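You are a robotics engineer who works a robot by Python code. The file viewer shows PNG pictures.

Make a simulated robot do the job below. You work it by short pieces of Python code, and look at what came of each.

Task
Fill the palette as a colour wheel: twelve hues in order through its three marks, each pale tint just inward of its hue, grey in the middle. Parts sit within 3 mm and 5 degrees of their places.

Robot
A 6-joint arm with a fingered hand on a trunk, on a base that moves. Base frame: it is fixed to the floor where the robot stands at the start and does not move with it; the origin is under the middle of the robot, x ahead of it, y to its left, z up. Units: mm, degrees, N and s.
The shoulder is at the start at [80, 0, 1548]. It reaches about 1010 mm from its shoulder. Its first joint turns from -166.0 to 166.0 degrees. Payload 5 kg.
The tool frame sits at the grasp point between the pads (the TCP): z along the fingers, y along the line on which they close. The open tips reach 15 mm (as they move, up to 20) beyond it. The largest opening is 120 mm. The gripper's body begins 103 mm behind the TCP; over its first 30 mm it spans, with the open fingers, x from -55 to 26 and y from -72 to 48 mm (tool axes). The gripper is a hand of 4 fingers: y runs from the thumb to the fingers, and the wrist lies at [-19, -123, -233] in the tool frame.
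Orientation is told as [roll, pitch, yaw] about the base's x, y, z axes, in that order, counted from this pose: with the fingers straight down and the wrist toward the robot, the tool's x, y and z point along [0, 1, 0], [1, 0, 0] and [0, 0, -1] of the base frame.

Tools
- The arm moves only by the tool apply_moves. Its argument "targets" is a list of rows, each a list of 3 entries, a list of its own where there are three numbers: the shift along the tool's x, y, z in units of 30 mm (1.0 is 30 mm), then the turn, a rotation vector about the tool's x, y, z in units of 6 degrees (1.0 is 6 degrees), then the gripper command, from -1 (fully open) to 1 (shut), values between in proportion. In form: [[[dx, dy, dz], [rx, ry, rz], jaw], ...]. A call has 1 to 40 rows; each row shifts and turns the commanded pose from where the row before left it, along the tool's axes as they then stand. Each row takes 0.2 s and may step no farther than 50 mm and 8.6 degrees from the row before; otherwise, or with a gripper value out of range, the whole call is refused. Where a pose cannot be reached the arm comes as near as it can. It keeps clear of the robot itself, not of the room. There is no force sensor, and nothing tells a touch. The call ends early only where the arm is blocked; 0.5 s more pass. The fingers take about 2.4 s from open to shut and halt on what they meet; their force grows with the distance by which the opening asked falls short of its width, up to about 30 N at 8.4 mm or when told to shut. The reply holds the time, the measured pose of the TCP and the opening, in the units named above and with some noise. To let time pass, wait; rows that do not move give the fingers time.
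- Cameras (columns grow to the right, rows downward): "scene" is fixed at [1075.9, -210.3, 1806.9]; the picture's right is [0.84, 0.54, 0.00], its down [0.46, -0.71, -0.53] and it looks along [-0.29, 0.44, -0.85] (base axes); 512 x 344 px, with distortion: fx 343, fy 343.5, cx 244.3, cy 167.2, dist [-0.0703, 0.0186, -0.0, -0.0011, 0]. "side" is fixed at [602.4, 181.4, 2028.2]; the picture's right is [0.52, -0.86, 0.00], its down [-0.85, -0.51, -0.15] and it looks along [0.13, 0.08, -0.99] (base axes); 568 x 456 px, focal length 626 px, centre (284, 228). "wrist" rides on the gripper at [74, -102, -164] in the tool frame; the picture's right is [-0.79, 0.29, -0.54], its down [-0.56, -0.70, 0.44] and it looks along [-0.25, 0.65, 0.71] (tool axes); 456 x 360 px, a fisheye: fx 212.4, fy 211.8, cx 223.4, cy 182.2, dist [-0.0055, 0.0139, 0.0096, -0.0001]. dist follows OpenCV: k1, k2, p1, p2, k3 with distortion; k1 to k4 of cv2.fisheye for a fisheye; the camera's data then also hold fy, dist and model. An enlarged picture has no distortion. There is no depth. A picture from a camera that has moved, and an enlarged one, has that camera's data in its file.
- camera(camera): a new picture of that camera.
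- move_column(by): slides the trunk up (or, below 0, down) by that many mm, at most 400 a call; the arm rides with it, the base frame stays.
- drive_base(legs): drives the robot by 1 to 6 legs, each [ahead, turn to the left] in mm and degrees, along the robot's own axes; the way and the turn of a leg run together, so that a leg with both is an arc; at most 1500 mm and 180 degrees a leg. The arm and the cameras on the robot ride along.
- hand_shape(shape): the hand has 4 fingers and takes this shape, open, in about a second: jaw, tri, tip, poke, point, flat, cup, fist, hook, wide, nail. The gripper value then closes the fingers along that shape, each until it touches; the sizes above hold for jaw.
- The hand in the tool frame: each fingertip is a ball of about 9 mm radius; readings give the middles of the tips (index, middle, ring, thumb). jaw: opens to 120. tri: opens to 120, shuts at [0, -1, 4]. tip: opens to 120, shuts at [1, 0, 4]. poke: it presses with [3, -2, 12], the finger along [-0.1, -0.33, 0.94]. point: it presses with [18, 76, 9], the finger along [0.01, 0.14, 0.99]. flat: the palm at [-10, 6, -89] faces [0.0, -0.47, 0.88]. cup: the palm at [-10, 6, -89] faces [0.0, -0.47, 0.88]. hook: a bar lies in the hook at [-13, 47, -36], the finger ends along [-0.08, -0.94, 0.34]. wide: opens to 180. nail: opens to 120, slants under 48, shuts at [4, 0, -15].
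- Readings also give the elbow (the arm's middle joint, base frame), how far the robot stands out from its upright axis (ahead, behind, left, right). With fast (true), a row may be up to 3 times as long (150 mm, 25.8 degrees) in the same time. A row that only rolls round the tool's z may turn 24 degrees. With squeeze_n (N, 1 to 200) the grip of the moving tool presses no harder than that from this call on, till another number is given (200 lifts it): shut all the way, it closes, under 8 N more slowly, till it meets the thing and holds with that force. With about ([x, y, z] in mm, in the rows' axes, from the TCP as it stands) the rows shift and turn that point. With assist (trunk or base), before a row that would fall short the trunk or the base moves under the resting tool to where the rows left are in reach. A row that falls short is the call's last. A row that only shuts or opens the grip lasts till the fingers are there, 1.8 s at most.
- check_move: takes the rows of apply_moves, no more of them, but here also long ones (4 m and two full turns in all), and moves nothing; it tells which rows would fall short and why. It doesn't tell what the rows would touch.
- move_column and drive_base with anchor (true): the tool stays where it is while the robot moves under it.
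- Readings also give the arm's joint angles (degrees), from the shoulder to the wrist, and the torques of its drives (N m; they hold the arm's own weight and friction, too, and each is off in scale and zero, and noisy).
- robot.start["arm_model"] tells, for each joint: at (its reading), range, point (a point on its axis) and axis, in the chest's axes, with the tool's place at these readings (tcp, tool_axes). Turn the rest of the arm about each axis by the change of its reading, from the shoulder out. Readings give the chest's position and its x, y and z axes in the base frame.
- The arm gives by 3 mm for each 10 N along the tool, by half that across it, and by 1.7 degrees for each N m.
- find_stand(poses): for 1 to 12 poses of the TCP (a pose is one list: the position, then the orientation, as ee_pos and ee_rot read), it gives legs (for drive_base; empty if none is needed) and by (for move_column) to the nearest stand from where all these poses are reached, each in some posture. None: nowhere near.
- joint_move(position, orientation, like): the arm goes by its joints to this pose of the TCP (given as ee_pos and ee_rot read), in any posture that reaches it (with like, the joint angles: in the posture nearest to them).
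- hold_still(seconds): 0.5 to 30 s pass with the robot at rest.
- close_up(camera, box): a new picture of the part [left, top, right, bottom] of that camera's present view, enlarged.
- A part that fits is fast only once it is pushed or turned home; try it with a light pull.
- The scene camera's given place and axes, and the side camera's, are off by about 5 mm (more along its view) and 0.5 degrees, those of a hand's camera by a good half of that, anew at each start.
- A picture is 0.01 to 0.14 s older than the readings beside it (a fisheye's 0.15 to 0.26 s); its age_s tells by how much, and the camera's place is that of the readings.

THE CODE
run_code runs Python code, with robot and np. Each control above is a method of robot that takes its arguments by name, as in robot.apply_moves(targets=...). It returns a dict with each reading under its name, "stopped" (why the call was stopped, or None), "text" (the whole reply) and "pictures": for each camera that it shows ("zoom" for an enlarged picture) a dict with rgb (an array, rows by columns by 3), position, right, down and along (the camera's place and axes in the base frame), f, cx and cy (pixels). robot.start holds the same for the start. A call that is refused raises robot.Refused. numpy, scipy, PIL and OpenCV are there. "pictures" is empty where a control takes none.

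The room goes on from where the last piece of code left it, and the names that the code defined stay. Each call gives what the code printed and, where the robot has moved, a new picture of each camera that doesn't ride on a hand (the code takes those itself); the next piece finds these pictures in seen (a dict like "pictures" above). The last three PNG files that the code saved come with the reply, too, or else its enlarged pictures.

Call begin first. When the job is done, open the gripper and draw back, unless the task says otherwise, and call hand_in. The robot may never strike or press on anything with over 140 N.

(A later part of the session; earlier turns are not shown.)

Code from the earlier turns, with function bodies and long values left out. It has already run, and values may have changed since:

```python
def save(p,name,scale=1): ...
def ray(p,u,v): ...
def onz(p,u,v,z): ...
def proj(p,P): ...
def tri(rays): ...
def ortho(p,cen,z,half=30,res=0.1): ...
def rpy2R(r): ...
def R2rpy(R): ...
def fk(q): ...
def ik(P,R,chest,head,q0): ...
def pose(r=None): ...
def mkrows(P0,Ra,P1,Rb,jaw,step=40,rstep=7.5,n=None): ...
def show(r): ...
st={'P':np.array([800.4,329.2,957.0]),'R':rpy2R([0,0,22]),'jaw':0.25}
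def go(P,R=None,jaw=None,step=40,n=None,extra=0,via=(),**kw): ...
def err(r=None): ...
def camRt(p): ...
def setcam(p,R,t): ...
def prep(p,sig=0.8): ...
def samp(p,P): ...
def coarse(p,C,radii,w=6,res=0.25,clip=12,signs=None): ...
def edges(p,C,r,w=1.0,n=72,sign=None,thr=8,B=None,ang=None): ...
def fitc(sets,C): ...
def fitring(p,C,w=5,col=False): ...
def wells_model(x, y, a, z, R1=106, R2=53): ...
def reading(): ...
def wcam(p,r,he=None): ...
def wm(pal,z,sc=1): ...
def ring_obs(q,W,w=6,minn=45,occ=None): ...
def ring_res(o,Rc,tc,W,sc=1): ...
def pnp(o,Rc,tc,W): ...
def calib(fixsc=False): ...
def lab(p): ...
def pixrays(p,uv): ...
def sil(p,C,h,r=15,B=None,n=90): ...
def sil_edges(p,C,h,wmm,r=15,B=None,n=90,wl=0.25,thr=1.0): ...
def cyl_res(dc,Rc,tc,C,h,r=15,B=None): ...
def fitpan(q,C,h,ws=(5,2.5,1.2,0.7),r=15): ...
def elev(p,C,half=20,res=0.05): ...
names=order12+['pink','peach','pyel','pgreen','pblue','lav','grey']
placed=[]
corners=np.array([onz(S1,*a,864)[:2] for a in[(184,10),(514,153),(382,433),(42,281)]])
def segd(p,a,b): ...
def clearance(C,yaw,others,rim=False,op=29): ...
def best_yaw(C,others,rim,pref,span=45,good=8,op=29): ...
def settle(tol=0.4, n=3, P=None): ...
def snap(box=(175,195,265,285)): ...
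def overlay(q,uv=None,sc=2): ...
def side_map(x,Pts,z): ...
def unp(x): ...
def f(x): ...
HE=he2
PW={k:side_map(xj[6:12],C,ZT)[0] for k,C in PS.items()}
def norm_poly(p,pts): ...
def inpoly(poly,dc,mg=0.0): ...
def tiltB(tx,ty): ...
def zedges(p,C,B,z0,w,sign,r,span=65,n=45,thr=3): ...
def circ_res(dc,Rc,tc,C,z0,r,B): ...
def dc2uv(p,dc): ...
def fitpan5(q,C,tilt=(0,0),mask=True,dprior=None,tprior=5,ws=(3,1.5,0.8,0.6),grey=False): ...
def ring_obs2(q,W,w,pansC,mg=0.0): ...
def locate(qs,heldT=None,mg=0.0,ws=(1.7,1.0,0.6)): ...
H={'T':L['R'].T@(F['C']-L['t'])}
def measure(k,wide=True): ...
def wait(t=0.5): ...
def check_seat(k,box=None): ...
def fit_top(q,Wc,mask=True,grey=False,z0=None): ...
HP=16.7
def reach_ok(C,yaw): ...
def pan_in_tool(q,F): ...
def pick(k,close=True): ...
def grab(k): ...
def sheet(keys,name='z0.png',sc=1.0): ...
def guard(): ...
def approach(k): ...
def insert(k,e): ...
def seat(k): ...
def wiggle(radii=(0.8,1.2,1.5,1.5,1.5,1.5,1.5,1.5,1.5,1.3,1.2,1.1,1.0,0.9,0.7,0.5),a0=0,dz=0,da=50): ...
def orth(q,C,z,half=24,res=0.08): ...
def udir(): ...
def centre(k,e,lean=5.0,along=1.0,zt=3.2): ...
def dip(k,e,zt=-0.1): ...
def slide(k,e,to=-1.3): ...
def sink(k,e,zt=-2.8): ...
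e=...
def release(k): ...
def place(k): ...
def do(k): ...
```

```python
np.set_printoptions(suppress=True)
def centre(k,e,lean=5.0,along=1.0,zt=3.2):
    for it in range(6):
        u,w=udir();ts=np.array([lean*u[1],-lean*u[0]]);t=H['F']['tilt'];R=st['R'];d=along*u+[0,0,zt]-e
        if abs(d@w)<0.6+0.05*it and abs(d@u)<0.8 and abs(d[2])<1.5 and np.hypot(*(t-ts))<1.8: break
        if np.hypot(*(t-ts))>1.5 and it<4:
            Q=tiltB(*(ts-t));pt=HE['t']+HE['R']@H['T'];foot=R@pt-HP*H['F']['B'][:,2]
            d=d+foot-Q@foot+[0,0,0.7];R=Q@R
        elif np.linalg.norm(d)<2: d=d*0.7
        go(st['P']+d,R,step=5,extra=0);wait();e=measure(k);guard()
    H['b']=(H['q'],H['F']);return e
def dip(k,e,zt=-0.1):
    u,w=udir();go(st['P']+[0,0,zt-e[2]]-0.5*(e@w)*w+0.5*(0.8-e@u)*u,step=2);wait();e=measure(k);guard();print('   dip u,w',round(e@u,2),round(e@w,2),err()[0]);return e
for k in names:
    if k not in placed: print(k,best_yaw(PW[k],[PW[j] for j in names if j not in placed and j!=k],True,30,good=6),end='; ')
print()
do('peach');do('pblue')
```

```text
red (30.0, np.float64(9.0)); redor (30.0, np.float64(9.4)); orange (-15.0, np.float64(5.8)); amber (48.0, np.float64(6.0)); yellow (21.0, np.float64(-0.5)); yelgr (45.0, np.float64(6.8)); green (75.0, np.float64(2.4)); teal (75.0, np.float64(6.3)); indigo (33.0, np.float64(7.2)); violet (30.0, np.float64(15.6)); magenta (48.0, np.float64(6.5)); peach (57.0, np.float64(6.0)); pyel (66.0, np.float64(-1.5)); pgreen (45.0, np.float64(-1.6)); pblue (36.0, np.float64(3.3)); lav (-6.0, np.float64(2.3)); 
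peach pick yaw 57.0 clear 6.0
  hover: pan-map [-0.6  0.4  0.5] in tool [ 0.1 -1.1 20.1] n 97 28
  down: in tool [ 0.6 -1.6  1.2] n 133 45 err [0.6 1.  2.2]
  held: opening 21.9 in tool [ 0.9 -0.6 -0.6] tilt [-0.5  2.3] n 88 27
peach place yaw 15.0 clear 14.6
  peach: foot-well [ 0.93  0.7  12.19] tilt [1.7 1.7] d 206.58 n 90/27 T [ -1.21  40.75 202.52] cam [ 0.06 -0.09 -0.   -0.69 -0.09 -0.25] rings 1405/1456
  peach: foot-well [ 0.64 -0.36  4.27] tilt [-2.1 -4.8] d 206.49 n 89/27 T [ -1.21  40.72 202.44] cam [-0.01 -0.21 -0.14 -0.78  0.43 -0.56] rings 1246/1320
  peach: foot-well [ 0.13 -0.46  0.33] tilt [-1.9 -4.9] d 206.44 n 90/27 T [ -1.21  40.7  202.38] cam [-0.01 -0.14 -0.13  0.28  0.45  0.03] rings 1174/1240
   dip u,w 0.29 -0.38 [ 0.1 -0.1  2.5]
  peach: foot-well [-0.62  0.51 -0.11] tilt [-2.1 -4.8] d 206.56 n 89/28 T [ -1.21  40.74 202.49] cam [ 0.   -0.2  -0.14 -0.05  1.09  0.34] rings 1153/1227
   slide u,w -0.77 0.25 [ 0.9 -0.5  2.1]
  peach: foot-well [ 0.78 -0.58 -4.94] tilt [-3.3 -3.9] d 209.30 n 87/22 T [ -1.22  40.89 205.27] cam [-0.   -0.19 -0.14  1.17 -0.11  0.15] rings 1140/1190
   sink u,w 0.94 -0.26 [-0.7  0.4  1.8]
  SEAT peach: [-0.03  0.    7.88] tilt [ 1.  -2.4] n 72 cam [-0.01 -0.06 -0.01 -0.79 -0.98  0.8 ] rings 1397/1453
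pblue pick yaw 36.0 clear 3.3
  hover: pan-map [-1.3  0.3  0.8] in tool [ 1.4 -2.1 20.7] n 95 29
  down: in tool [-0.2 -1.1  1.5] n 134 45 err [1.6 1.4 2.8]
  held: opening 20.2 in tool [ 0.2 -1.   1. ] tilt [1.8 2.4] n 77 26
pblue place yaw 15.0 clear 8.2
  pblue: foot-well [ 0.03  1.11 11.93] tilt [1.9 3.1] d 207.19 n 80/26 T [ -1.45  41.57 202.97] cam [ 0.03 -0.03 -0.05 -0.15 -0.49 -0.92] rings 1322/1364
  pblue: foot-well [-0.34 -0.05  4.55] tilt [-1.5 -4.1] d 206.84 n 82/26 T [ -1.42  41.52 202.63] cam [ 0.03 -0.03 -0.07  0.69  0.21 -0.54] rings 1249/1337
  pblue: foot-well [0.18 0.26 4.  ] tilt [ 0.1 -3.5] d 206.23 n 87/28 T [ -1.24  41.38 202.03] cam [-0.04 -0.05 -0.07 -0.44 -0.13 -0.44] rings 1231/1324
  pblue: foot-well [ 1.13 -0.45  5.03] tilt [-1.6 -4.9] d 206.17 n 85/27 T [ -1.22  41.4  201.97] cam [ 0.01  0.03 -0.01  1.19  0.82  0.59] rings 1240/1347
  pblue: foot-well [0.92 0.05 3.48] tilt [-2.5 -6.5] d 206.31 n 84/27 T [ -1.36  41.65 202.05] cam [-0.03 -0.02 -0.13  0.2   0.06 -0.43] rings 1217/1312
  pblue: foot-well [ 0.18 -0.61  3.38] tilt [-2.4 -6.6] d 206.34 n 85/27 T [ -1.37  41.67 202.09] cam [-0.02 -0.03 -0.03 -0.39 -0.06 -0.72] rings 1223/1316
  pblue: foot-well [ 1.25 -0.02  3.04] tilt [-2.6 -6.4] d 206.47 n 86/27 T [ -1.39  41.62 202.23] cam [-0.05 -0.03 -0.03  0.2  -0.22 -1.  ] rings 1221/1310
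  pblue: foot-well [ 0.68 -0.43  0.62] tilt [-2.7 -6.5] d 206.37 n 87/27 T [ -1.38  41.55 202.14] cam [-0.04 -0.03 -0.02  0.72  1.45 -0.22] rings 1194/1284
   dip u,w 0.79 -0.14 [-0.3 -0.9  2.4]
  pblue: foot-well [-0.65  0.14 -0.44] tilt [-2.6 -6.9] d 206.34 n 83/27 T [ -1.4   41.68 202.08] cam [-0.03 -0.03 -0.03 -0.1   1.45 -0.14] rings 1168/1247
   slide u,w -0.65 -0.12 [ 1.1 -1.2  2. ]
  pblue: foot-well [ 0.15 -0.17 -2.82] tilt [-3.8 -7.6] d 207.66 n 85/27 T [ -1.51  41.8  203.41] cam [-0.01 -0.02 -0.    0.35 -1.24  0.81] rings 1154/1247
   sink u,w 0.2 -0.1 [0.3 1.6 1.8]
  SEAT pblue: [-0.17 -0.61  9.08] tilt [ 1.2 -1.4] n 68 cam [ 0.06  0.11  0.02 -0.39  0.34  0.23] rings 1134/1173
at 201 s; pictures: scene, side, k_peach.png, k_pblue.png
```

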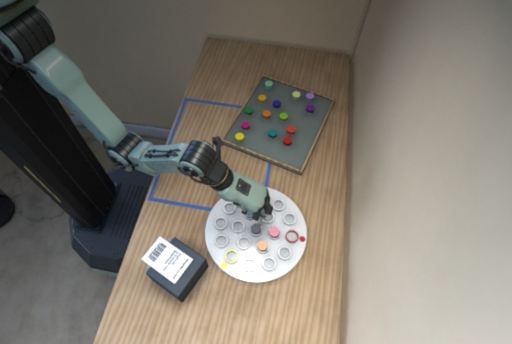

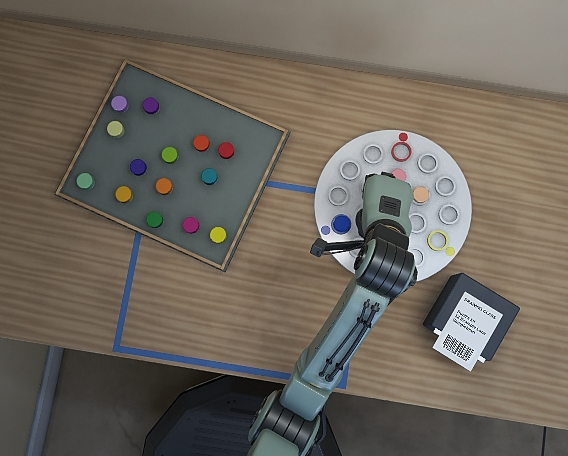

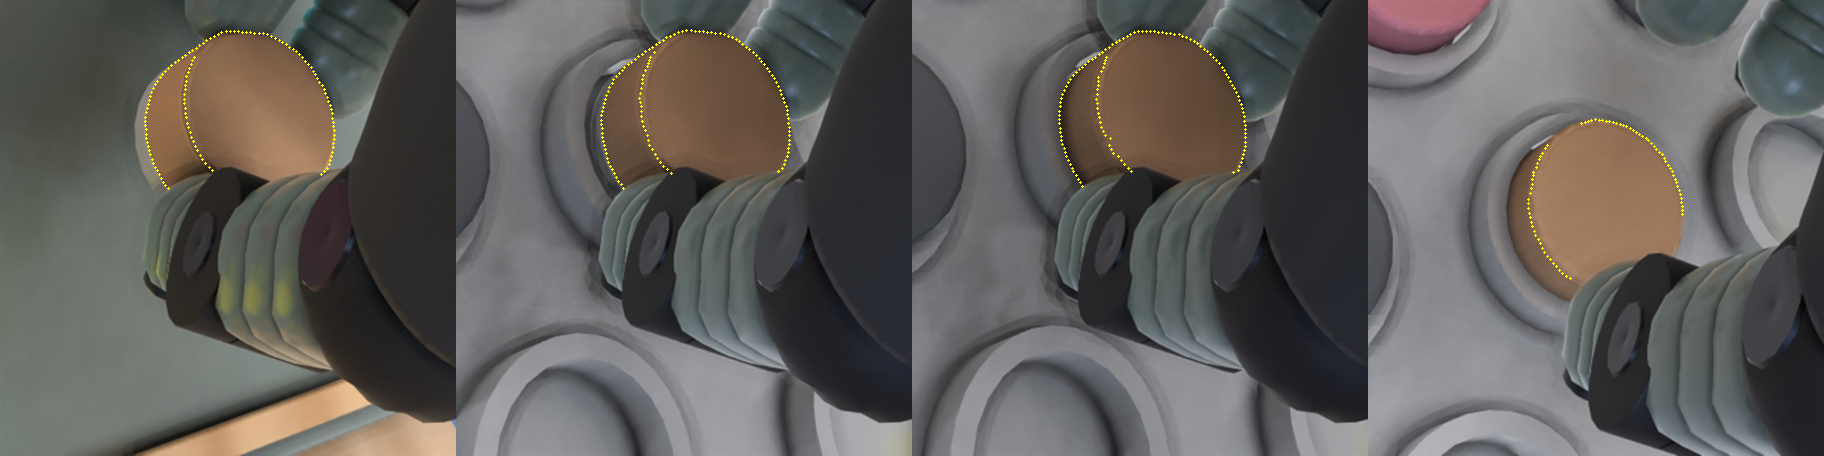

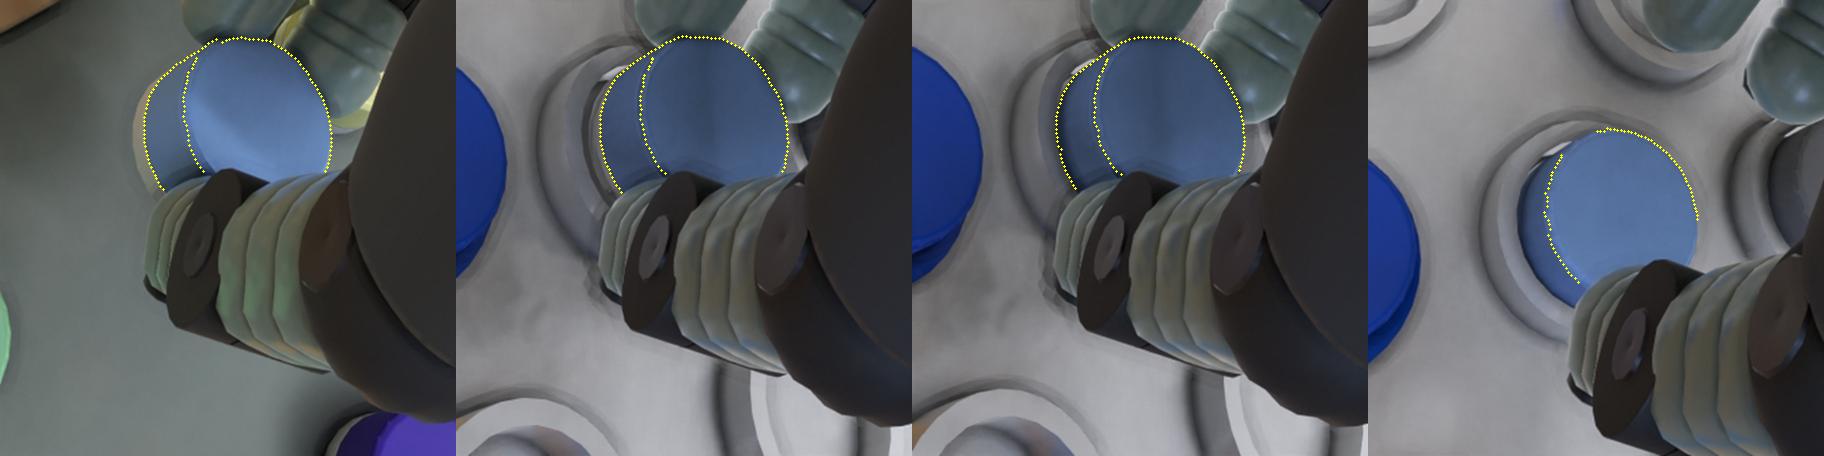

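```python
def clearance(C,yaw,others,rim=False,op=29):
    R=rpy2R([0,0,yaw]);best=99
    for n_,t in enumerate(([10.8,op,0],[-10.8,op,0],[0,-op-2,0],[10.8,op+5,0],[-10.8,op+5,0],[0,-op-7,0])):
        p=(C+R@np.array(t))[:2]
        for O in others: best=min(best,np.linalg.norm(p-O[:2])-15-9.5)
        if rim and n_<3:
            for i in range(4): best=min(best,segd(p,corners[i],corners[(i+1)%4])-8-7)
    return best
for k in names:
    if k not in placed: print(k,best_yaw(PW[k],[PW[j] for j in names if j not in placed and j!=k],True,30,good=6),end='; ')
print()
do('lav');do('pyel')
```

```text
red (30.0, np.float64(9.0)); redor (30.0, np.float64(9.4)); orange (-15.0, np.float64(5.8)); amber (48.0, np.float64(6.0)); yellow (30.0, np.float64(7.2)); yelgr (45.0, np.float64(6.8)); green (75.0, np.float64(4.3)); teal (42.0, np.float64(6.2)); indigo (33.0, np.float64(7.2)); violet (30.0, np.float64(20.2)); magenta (36.0, np.float64(6.6)); pyel (75.0, np.float64(2.3)); pgreen (42.0, np.float64(2.4)); lav (-6.0, np.float64(2.3)); 
lav pick yaw -6.0 clear 2.3
  hover: pan-map [-0.1  1.1  0.6] in tool [ 0.9 -3.3 19.3] n 96 27
  down: in tool [-0.3 -0.2  2.1] n 136 37 err [1.4 1.4 2.3]
  down: in tool [ 0.5 -0.9  1.1] n 136 33 err [0.9 0.8 2.6]
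  held: opening 23.0 in tool [ 0.6 -0.3 -0.8] tilt [0.4 2.1] n 82 22
lav place yaw 51.0 clear 4.9
  lav: foot-well [-0.26  0.51 11.36] tilt [-0.1  2.7] d 206.51 n 88/27 T [ -1.03  40.63 202.47] cam [ 0.03  0.02 -0.03  0.82  0.2  -0.6 ] rings 1063/1126
  lav: foot-well [0.75 0.03 4.78] tilt [ 1.5 -4.8] d 206.41 n 88/27 T [ -1.03  40.62 202.37] cam [-0.02 -0.12 -0.1  -0.54  1.33 -0.32] rings 991/1048
  lav: foot-well [1.21 0.51 0.79] tilt [ 1.6 -4.9] d 206.82 n 88/28 T [ -0.88  40.73 202.77] cam [-0.01  0.01  0.02 -0.8   1.53  0.31] rings 928/995
   dip u,w 1.3 0.18 [ 1.6 -0.9  3. ]
  lav: foot-well [-1.3  -0.87 -0.75] tilt [ 1.1 -4.9] d 206.97 n 87/27 T [ -0.95  40.72 202.93] cam [-0.04 -0.07 -0.   -0.8   1.03 -0.18] rings 935/987
   slide u,w -1.48 -0.51 [ 1.3 -0.8  2.8]
  lav: foot-well [ 0.44 -0.3  -4.17] tilt [ 0.5 -5.6] d 208.97 n 79/25 T [ -1.    40.89 204.93] cam [-0.03 -0.11  0.   -0.08  0.24 -0.24] rings 933/973
   sink u,w 0.35 -0.4 [0.7 0.1 2.5]
  SEAT lav: [ 0.17 -0.32  8.86] tilt [-0.3  1.1] n 74 cam [-0.01 -0.03 -0.09 -1.57 -0.08  0.04] rings 1103/1169
pyel pick yaw 30.0 clear 11.7
  hover: pan-map [-1.4  1.  -0.1] in tool [ 1.7 -2.3 19.9] n 99 29
  down: in tool [-0.4 -1.8  1.5] n 130 45 err [2.4 0.7 3.2]
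  held: opening 21.1 in tool [-0.2 -0.9  0.3] tilt [2.3 1.6] n 82 28
pyel place yaw -27.0 clear 5.2
  pyel: foot-well [ 1.03  0.23 13.13] tilt [ 3.2 -0.1] d 206.52 n 82/27 T [ -0.53  41.42 202.32] cam [-0.02 -0.05 -0.03 -0.87  1.03 -0.19] rings 1162/1221
  pyel: foot-well [0.33 0.2  4.01] tilt [-4.3 -2.2] d 206.24 n 82/27 T [ -0.51  41.37 202.05] cam [-0.04 -0.   -0.02  0.95 -0.49  0.12] rings 934/1007
  pyel: foot-well [ 0.07 -0.06  0.94] tilt [-5.  -2.6] d 205.97 n 82/28 T [ -0.35  41.41 201.77] cam [-0.04 -0.04 -0.03 -0.09 -0.78  0.33] rings 888/941
   dip u,w 0.09 0.03 [0.8 1.1 2.2]
  pyel: foot-well [-0.77  0.9  -0.33] tilt [-6.  -1.1] d 206.05 n 81/26 T [ -0.33  41.11 201.91] cam [-0.04 -0.01 -0.01  0.81 -0.51  0.82] rings 856/918
   slide u,w -1.15 -0.3 [-0.1  0.9  1.4]
  pyel: foot-well [ 0.28 -0.43 -5.25] tilt [-2.4 -1. ] d 209.79 n 76/16 T [ -0.14  41.97 205.55] cam [-0.04 -0.05 -0.03  1.38 -0.42  0.66] rings 836/898
   sink u,w 0.51 0.07 [-0.7  1.   1.5]
  SEAT pyel: [0.1  0.1  7.96] tilt [-2.2 -1.2] n 73 cam [ 0.03 -0.05  0.09  0.25 -0.84 -0.24] rings 1140/1197
at 246 s; pictures: scene, side, k_lav.png, k_pyel.png
```

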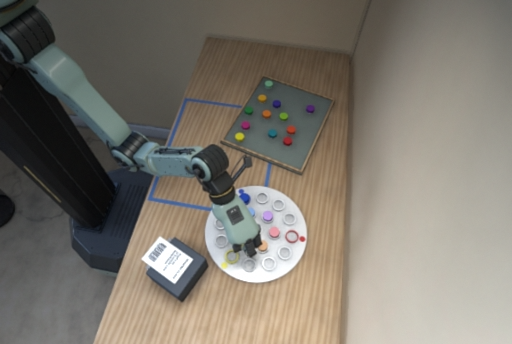

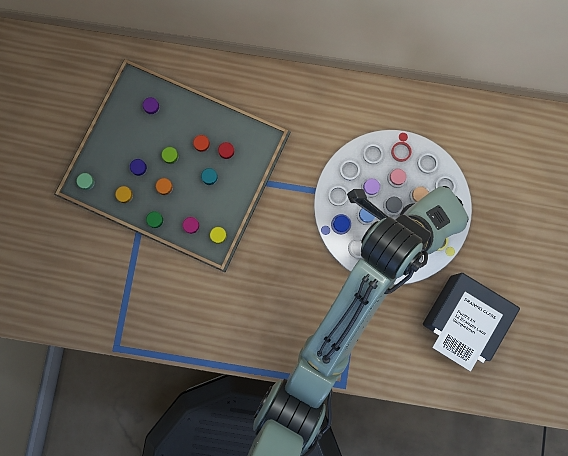

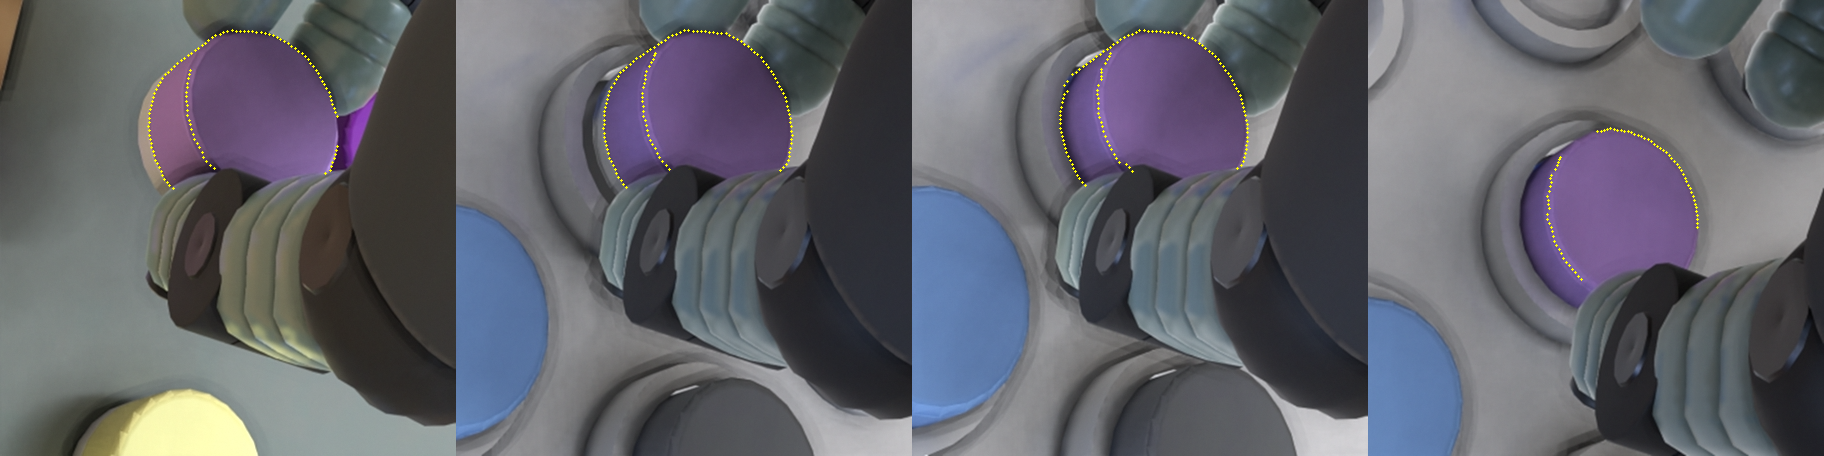

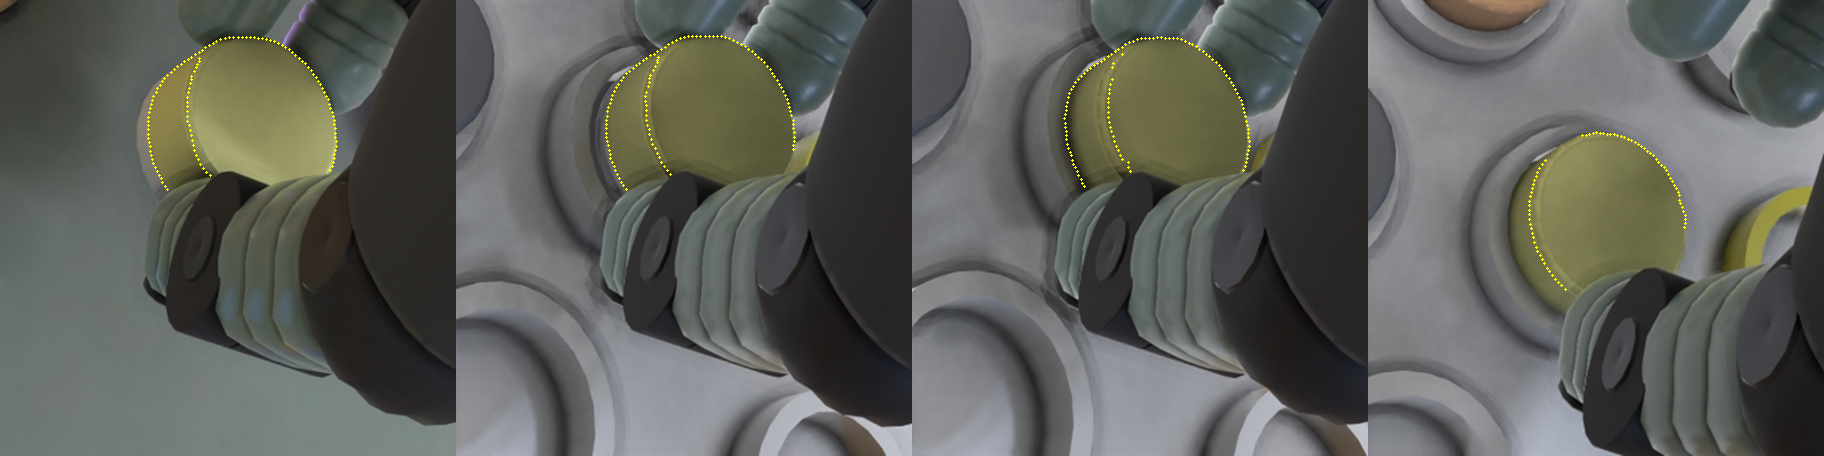

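```python
for k in('pgreen','red','redor'): do(k)
```

```text
pgreen pick yaw 42.0 clear 2.4
  hover: pan-map [-1.   1.   0.3] in tool [ 1.7 -2.5 20.5] n 99 29
  down: in tool [ 0.1 -1.7  1. ] n 135 45 err [1.8 0.1 1.3]
  held: opening 21.4 in tool [ 0.  -1.6  0.6] tilt [1.6 0.7] n 83 24
pgreen place yaw 21.0 clear -0.6
  pgreen: foot-well [-0.32  0.74 12.16] tilt [1.6 3.3] d 206.55 n 87/27 T [ -0.85  41.93 202.25] cam [-0.03 -0.06  0.01 -0.17  0.43  0.53] rings 967/1026
  pgreen: foot-well [ 0.12 -0.45  4.9 ] tilt [-1.  -4.8] d 206.27 n 87/27 T [ -0.84  41.91 201.97] cam [ 0.08 -0.07 -0.01 -0.49  0.37  0.31] rings 861/971
  pgreen: foot-well [ 0.41 -0.38  0.41] tilt [-1.9 -5.5] d 206.46 n 86/27 T [ -0.75  42.03 202.14] cam [ 0.1  -0.03 -0.01  0.28 -0.11 -0.56] rings 756/869
   dip u,w 0.5 -0.25 [-0.7  0.2  3.1]
  pgreen: foot-well [-0.62  0.44 -1.48] tilt [-1.7 -6.9] d 206.56 n 86/27 T [ -1.27  42.36 202.17] cam [ 0.13 -0.02  0.02  1.29  1.05 -0.76] rings 727/830
   slide u,w -0.71 0.25 [-1.1 -1.1  2.4]
  pgreen: foot-well [ 0.8   0.1  -3.94] tilt [-1.9 -7.1] d 208.53 n 85/26 T [ -1.36  42.59 204.13] cam [ 0.15 -0.07  0.01  0.    1.46 -0.38] rings 700/808
   sink u,w 0.74 0.31 [ 0.  -1.6  1.9]
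  SEAT pgreen: [-0.02  0.02  8.02] tilt [ 2.  -1.9] n 66 cam [ 0.    0.04 -0.06  0.64  0.43  0.07] rings 902/985
red pick yaw 30.0 clear 9.0
  hover: pan-map [-0.   1.1  0.6] in tool [ 0.6 -2.1 20.2] n 97 28
  down: in tool [-0.1 -1.3  1.3] n 136 45 err [ 1.2 -0.4  1.1]
  held: opening 23.1 in tool [-0.   0.1  0.7] tilt [-0.2  1.5] n 84 26
red place yaw -12.0 clear 5.4
  red: foot-well [ 0.63 -0.38 11.96] tilt [1.5 1.5] d 207.35 n 88/26 T [ -0.61  41.12 203.23] cam [-0.01  0.09 -0.13  1.17 -1.01  1.12] rings 774/824
  red: foot-well [-0.05 -0.76  3.83] tilt [-3.6 -3.6] d 207.33 n 87/27 T [ -0.63  41.11 203.21] cam [-0.03  0.   -0.05  0.86 -0.45  0.46] rings 739/797
  red: foot-well [ 0.75 -0.36  0.2 ] tilt [-3.6 -3.9] d 207.23 n 87/28 T [ -0.55  41.39 203.05] cam [-0.    0.02 -0.05  0.43 -0.71 -0.6 ] rings 685/743
   dip u,w 0.77 0.31 [1.1 0.1 1.9]
  red: foot-well [-0.97  0.65 -0.47] tilt [-3.6 -4. ] d 207.35 n 86/28 T [ -0.55  41.43 203.16] cam [-0.01  0.03 -0.06  0.07 -0.01 -0.09] rings 691/741
   slide u,w -1.14 -0.27 [ 1.3 -0.8  1.1]
  red: foot-well [ 0.5  -0.62 -3.68] tilt [-4.7 -3.8] d 209.96 n 85/25 T [ -0.44  41.67 205.79] cam [-0.03  0.    0.02  0.56 -0.7  -0.02] rings 672/729
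   sink u,w 0.79 -0.05 [0.6 0.2 1.5]
  SEAT red: [0.2  0.2  9.52] tilt [1.2 0.4] n 72 cam [ 0.06  0.08  0.05 -0.25 -0.72  0.12] rings 733/788
redor pick yaw 30.0 clear 9.4
  hover: pan-map [0.4 0.2 0.1] in tool [ 1.9 -2.1 21.1] n 100 29
  down: in tool [-0.2 -1.   2.1] n 137 45 err [ 2.1 -0.2  1.6]
  down: in tool [-0.3 -1.   1. ] n 140 45 err [0.7 0.1 2.5]
  held: opening 23.1 in tool [ 0.1 -1.  -0.1] tilt [2.5 2. ] n 84 28
redor place yaw 15.0 clear 6.1
  redor: foot-well [ 0.05 -0.5   9.69] tilt [0.7 2.5] d 207.52 n 91/27 T [ -0.91  41.72 203.28] cam [ 0.02 -0.04 -0.07  0.48 -0.5  -0.36] rings 760/800
  redor: foot-well [0.35 0.01 4.89] tilt [-2.  -5.3] d 207.08 n 91/27 T [ -1.04  41.78 202.82] cam [ 0.06 -0.01 -0.05 -0.06  0.03  0.41] rings 653/701
  redor: foot-well [ 1.12 -0.3  -0.29] tilt [-2.1 -5.3] d 207.13 n 91/27 T [ -1.06  41.78 202.88] cam [-0.01 -0.01  0.04  1.    0.1   0.52] rings 579/630
   dip u,w 1.15 0.11 [-0.4 -0.6  0.1]
  redor: foot-well [-1.31  0.57 -0.13] tilt [-2.2 -5.4] d 207.20 n 90/27 T [ -1.03  41.73 202.95] cam [-0.    0.01  0.03  0.31 -0.5   0.34] rings 575/620
   slide u,w -1.42 0.07 [0.2 0.1 0.5]
  redor: foot-well [-0.76  0.36 -2.39] tilt [-2.3 -5.4] d 207.59 n 91/26 T [ -1.05  41.83 203.33] cam [ 0.    0.04  0.04  0.09 -0.23 -0.85] rings 557/605
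   sink u,w -0.84 0.07 [ 0.8 -0.3  2.3]
  SEAT redor: [0.03 0.15 9.01] tilt [0.7 0.6] n 74 cam [ 0.02  0.03  0.01 -0.11  0.03 -0.11] rings 699/728
at 310 s; pictures: scene, side, k_pgreen.png, k_red.png, k_redor.png
```

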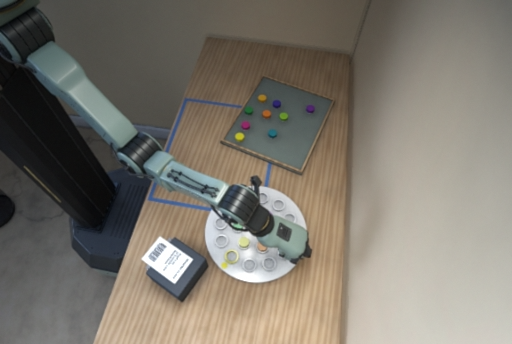

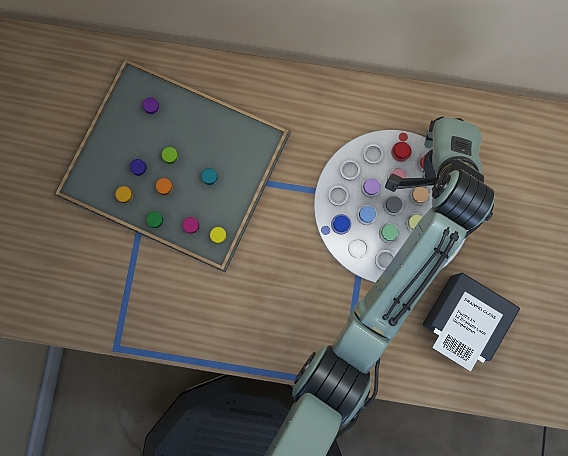

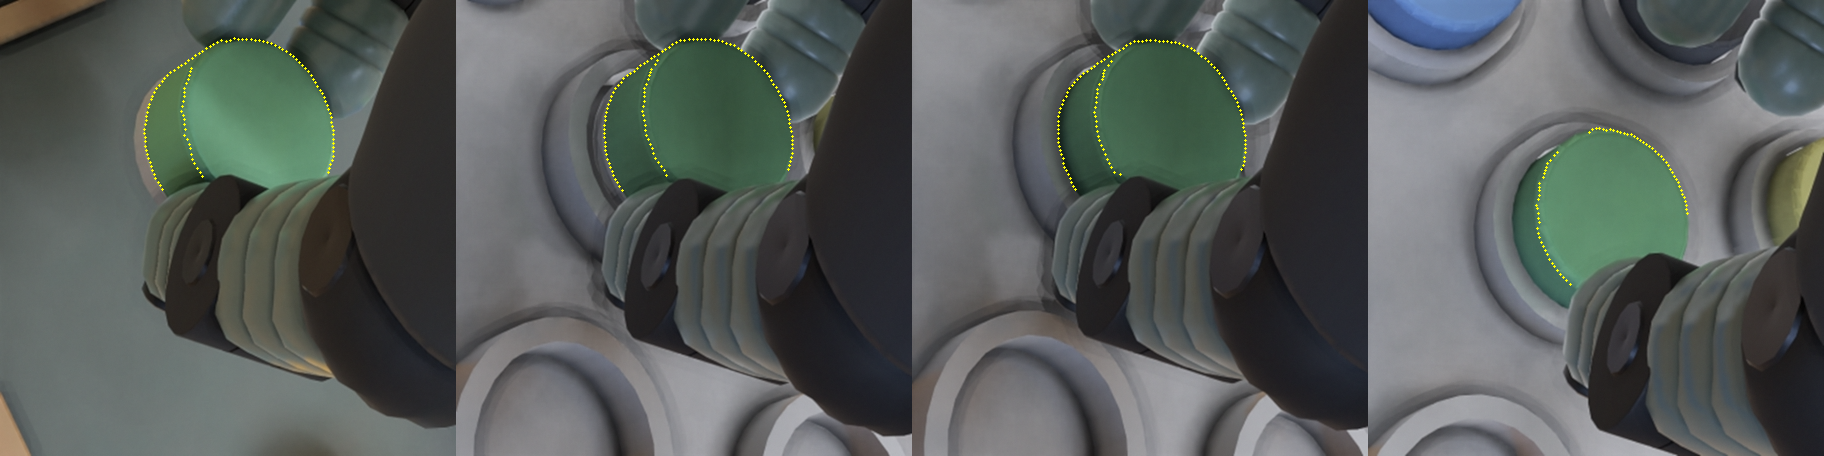

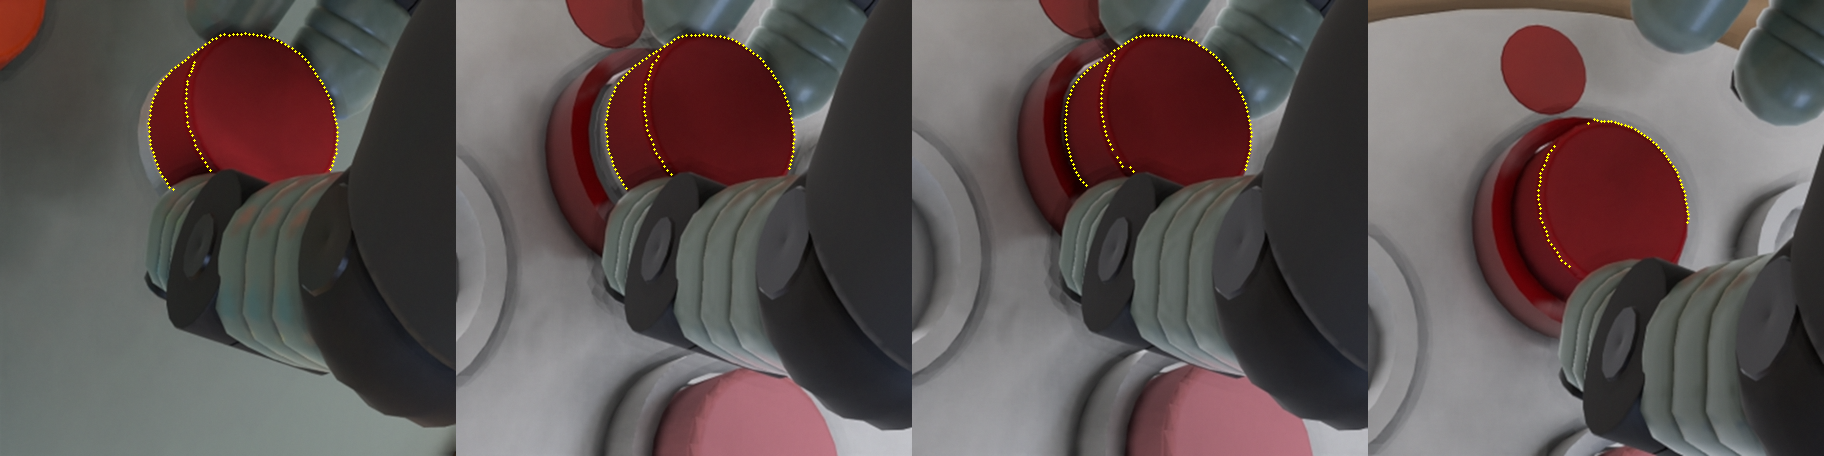

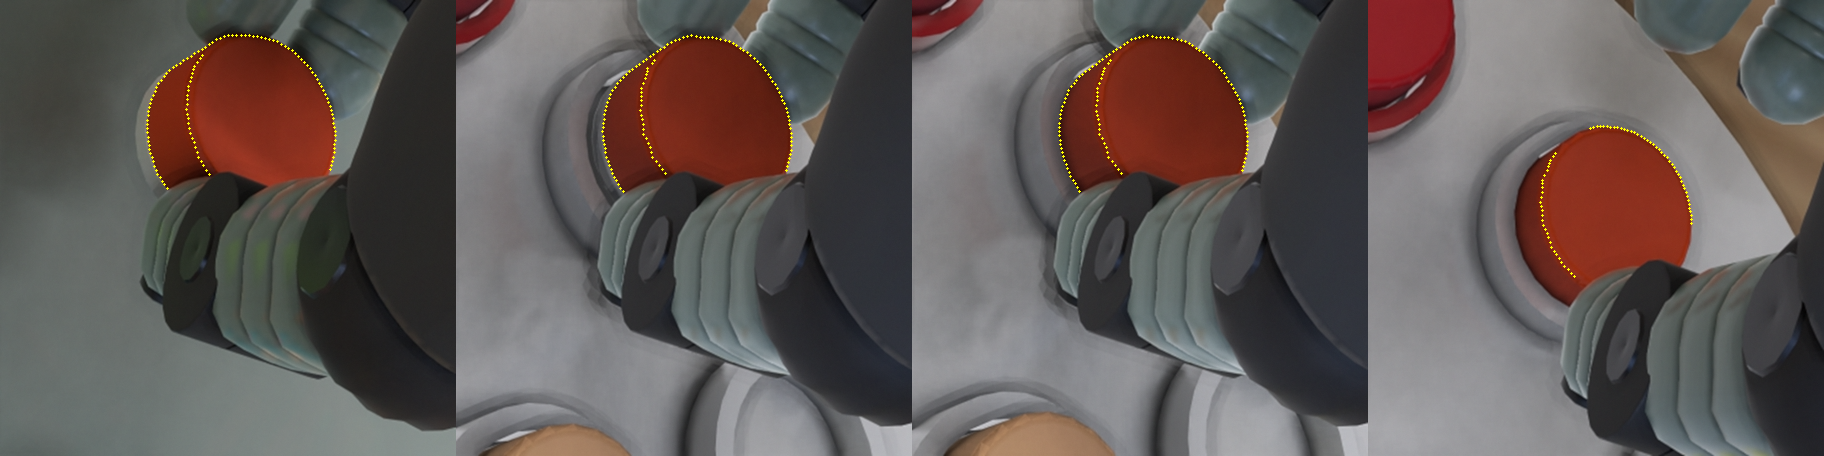

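```python
for k in('magenta','violet','indigo'): do(k)
```

```text
magenta pick yaw 36.0 clear 6.6
  hover: pan-map [-0.2  0.9  1.7] in tool [ 1.3 -2.7 21.6] n 99 30
  down: in tool [-0.6 -0.3  0.4] n 137 44 err [-0.1  0.4  2. ]
  down: in tool [ 0.5 -1.3  1.2] n 132 44 err [ 1.5 -0.   1.3]
  held: opening 22.7 in tool [ 0.6  0.6 -0.3] tilt [0.4 2. ] n 89 29
magenta place yaw 15.0 clear 7.6
  magenta: foot-well [ 0.26  0.03 10.7 ] tilt [0.6 2.4] d 207.04 n 90/28 T [ -0.72  39.85 203.17] cam [ 0.12  0.03 -0.14  0.15 -0.31  0.56] rings 749/796
  magenta: foot-well [0.47 0.35 3.22] tilt [-1.5 -5.1] d 207.05 n 89/29 T [ -1.18  39.8  203.18] cam [-0.09 -0.12 -0.02  0.29  0.22  0.34] rings 677/746
  magenta: foot-well [0.95 0.11 0.13] tilt [-1.5 -5.7] d 207.24 n 88/28 T [ -1.2   40.02 203.33] cam [-0.07 -0.09 -0.03 -1.14 -0.5  -0.46] rings 620/689
   dip u,w 0.85 0.43 [1.8 0.9 0.5]
  magenta: foot-well [-1.01 -0.07 -0.13] tilt [-1.7 -5.7] d 207.21 n 87/28 T [ -1.19  40.01 203.31] cam [ 0.07 -0.   -0.01 -0.1  -0.85  0.77] rings 626/686
   slide u,w -0.93 -0.41 [ 1.1  0.2 -0.5]
  magenta: foot-well [-0.58 -0.13 -1.81] tilt [-1.7 -5.8] d 207.72 n 88/29 T [ -1.21  40.05 203.81] cam [ 0.09  0.   -0.01 -0.12 -0.08  0.67] rings 633/688
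   sink u,w -0.5 -0.32 [ 1.2 -0.6  0.8]
  SEAT magenta: [-0.04 -0.06  9.11] tilt [0.8 0.7] n 77 cam [-0.06  0.01 -0.12  0.91  0.86  0.73] rings 727/780
violet pick yaw 30.0 clear 20.2
  hover: pan-map [-0.6  1.5  0.1] in tool [ 1.8 -3.  20.8] n 99 30
  down: in tool [ 0.4 -0.8  1.8] n 140 45 err [2.1 0.5 0.2]
  held: opening 22.1 in tool [ 0.  -2.2  1.1] tilt [1.5 0.2] n 79 26
violet place yaw 21.0 clear 4.0
  violet: foot-well [ 0.68  0.24 10.44] tilt [1.4 2.2] d 207.28 n 84/27 T [ -1.4   42.65 202.84] cam [-0.   -0.04  0.01 -0.19 -0.54  0.12] rings 557/592
  violet: foot-well [ 0.89 -0.12  4.15] tilt [-1.3 -4.6] d 207.08 n 82/27 T [ -1.38  42.57 202.66] cam [ 0.01 -0.04  0.    0.11  0.47 -0.15] rings 514/557
  violet: foot-well [ 0.28 -0.63  0.13] tilt [-1.2 -4.6] d 207.06 n 83/27 T [ -1.37  42.61 202.62] cam [ 0.01 -0.    0.02 -0.18 -0.5   0.72] rings 444/486
   dip u,w 0.45 -0.53 [ 0.7 -0.2 -0.4]
  violet: foot-well [-1.28  0.96 -0.11] tilt [-1.3 -4.6] d 207.14 n 84/27 T [ -1.39  42.59 202.71] cam [ 0.05  0.01  0.01 -1.25  0.54 -0.61] rings 423/469
   slide u,w -1.49 0.57 [ 1.8 -0.6  1. ]
  violet: foot-well [-0.32  0.69 -2.48] tilt [-1.7 -4.8] d 207.94 n 83/27 T [ -1.42  42.68 203.5 ] cam [ 0.03 -0.    0.01  0.54 -0.38 -0.17] rings 405/462
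   sink u,w -0.5 0.58 [0.3 0.3 1.2]
  SEAT violet: [-0.05 -0.16  8.44] tilt [0.5 0.9] n 69 cam [ 0.05  0.02 -0.01  0.27  0.74  0.85] rings 537/581
indigo pick yaw 33.0 clear 7.2
  hover: pan-map [-0.6  0.7  0.2] in tool [ 0.5 -2.5 20.9] n 97 28
  down: in tool [ 0.6 -1.1  1.9] n 136 45 err [1.4 1.3 1.3]
  held: opening 21.7 in tool [ 0.8 -1.6  1.7] tilt [0.  0.6] n 81 27
indigo place yaw 60.0 clear 2.5
  indigo: foot-well [ 0.36  0.26 10.28] tilt [-1.2 -0. ] d 207.55 n 85/26 T [ -2.67  42.43 203.15] cam [-0.06 -0.06 -0.03 -0.25  0.7  -0.1 ] rings 514/556
  indigo: foot-well [-0.1  -0.27  4.58] tilt [ 1.7 -4.6] d 207.51 n 83/27 T [ -2.66  42.38 203.12] cam [-0.03 -0.06 -0.01 -1.32  0.39  0.04] rings 435/478
  indigo: foot-well [0.87 0.37 4.27] tilt [ 1.6 -3.7] d 207.76 n 83/27 T [ -2.5   42.4  203.37] cam [ 0.06  0.02 -0.09 -1.25  0.62 -0.01] rings 433/482
  indigo: foot-well [ 0.07  0.42 -0.32] tilt [ 1.8 -3.7] d 207.69 n 80/27 T [ -2.5   42.38 203.3 ] cam [-0.05 -0.13  0.01 -0.98  1.08  0.84] rings 378/412
   dip u,w 0.24 0.35 [ 0.1 -0.7 -0.1]
  indigo: foot-well [-0.32 -0.05 -0.88] tilt [ 1.7 -3.4] d 208.05 n 80/27 T [ -2.33  42.45 203.66] cam [-0.   -0.07 -0.01  0.57  0.38  1.42] rings 374/409
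   slide u,w -0.31 0.09 [-0.7  0.3 -1. ]
  indigo: foot-well [-0.27 -0.1  -1.95] tilt [ 1.6 -3.4] d 208.06 n 79/27 T [ -2.32  42.45 203.67] cam [ 0.02 -0.07 -0.01 -1.9   0.48  0.03] rings 369/405
   sink u,w -0.29 0.03 [1.8 0.1 1. ]
  SEAT indigo: [-0.2   0.35  8.54] tilt [0.1 0.9] n 75 cam [ 0.02  0.06 -0.06 -1.25  0.16  0.58] rings 487/530
at 374 s; pictures: scene, side, k_magenta.png, k_violet.png, k_indigo.png
```

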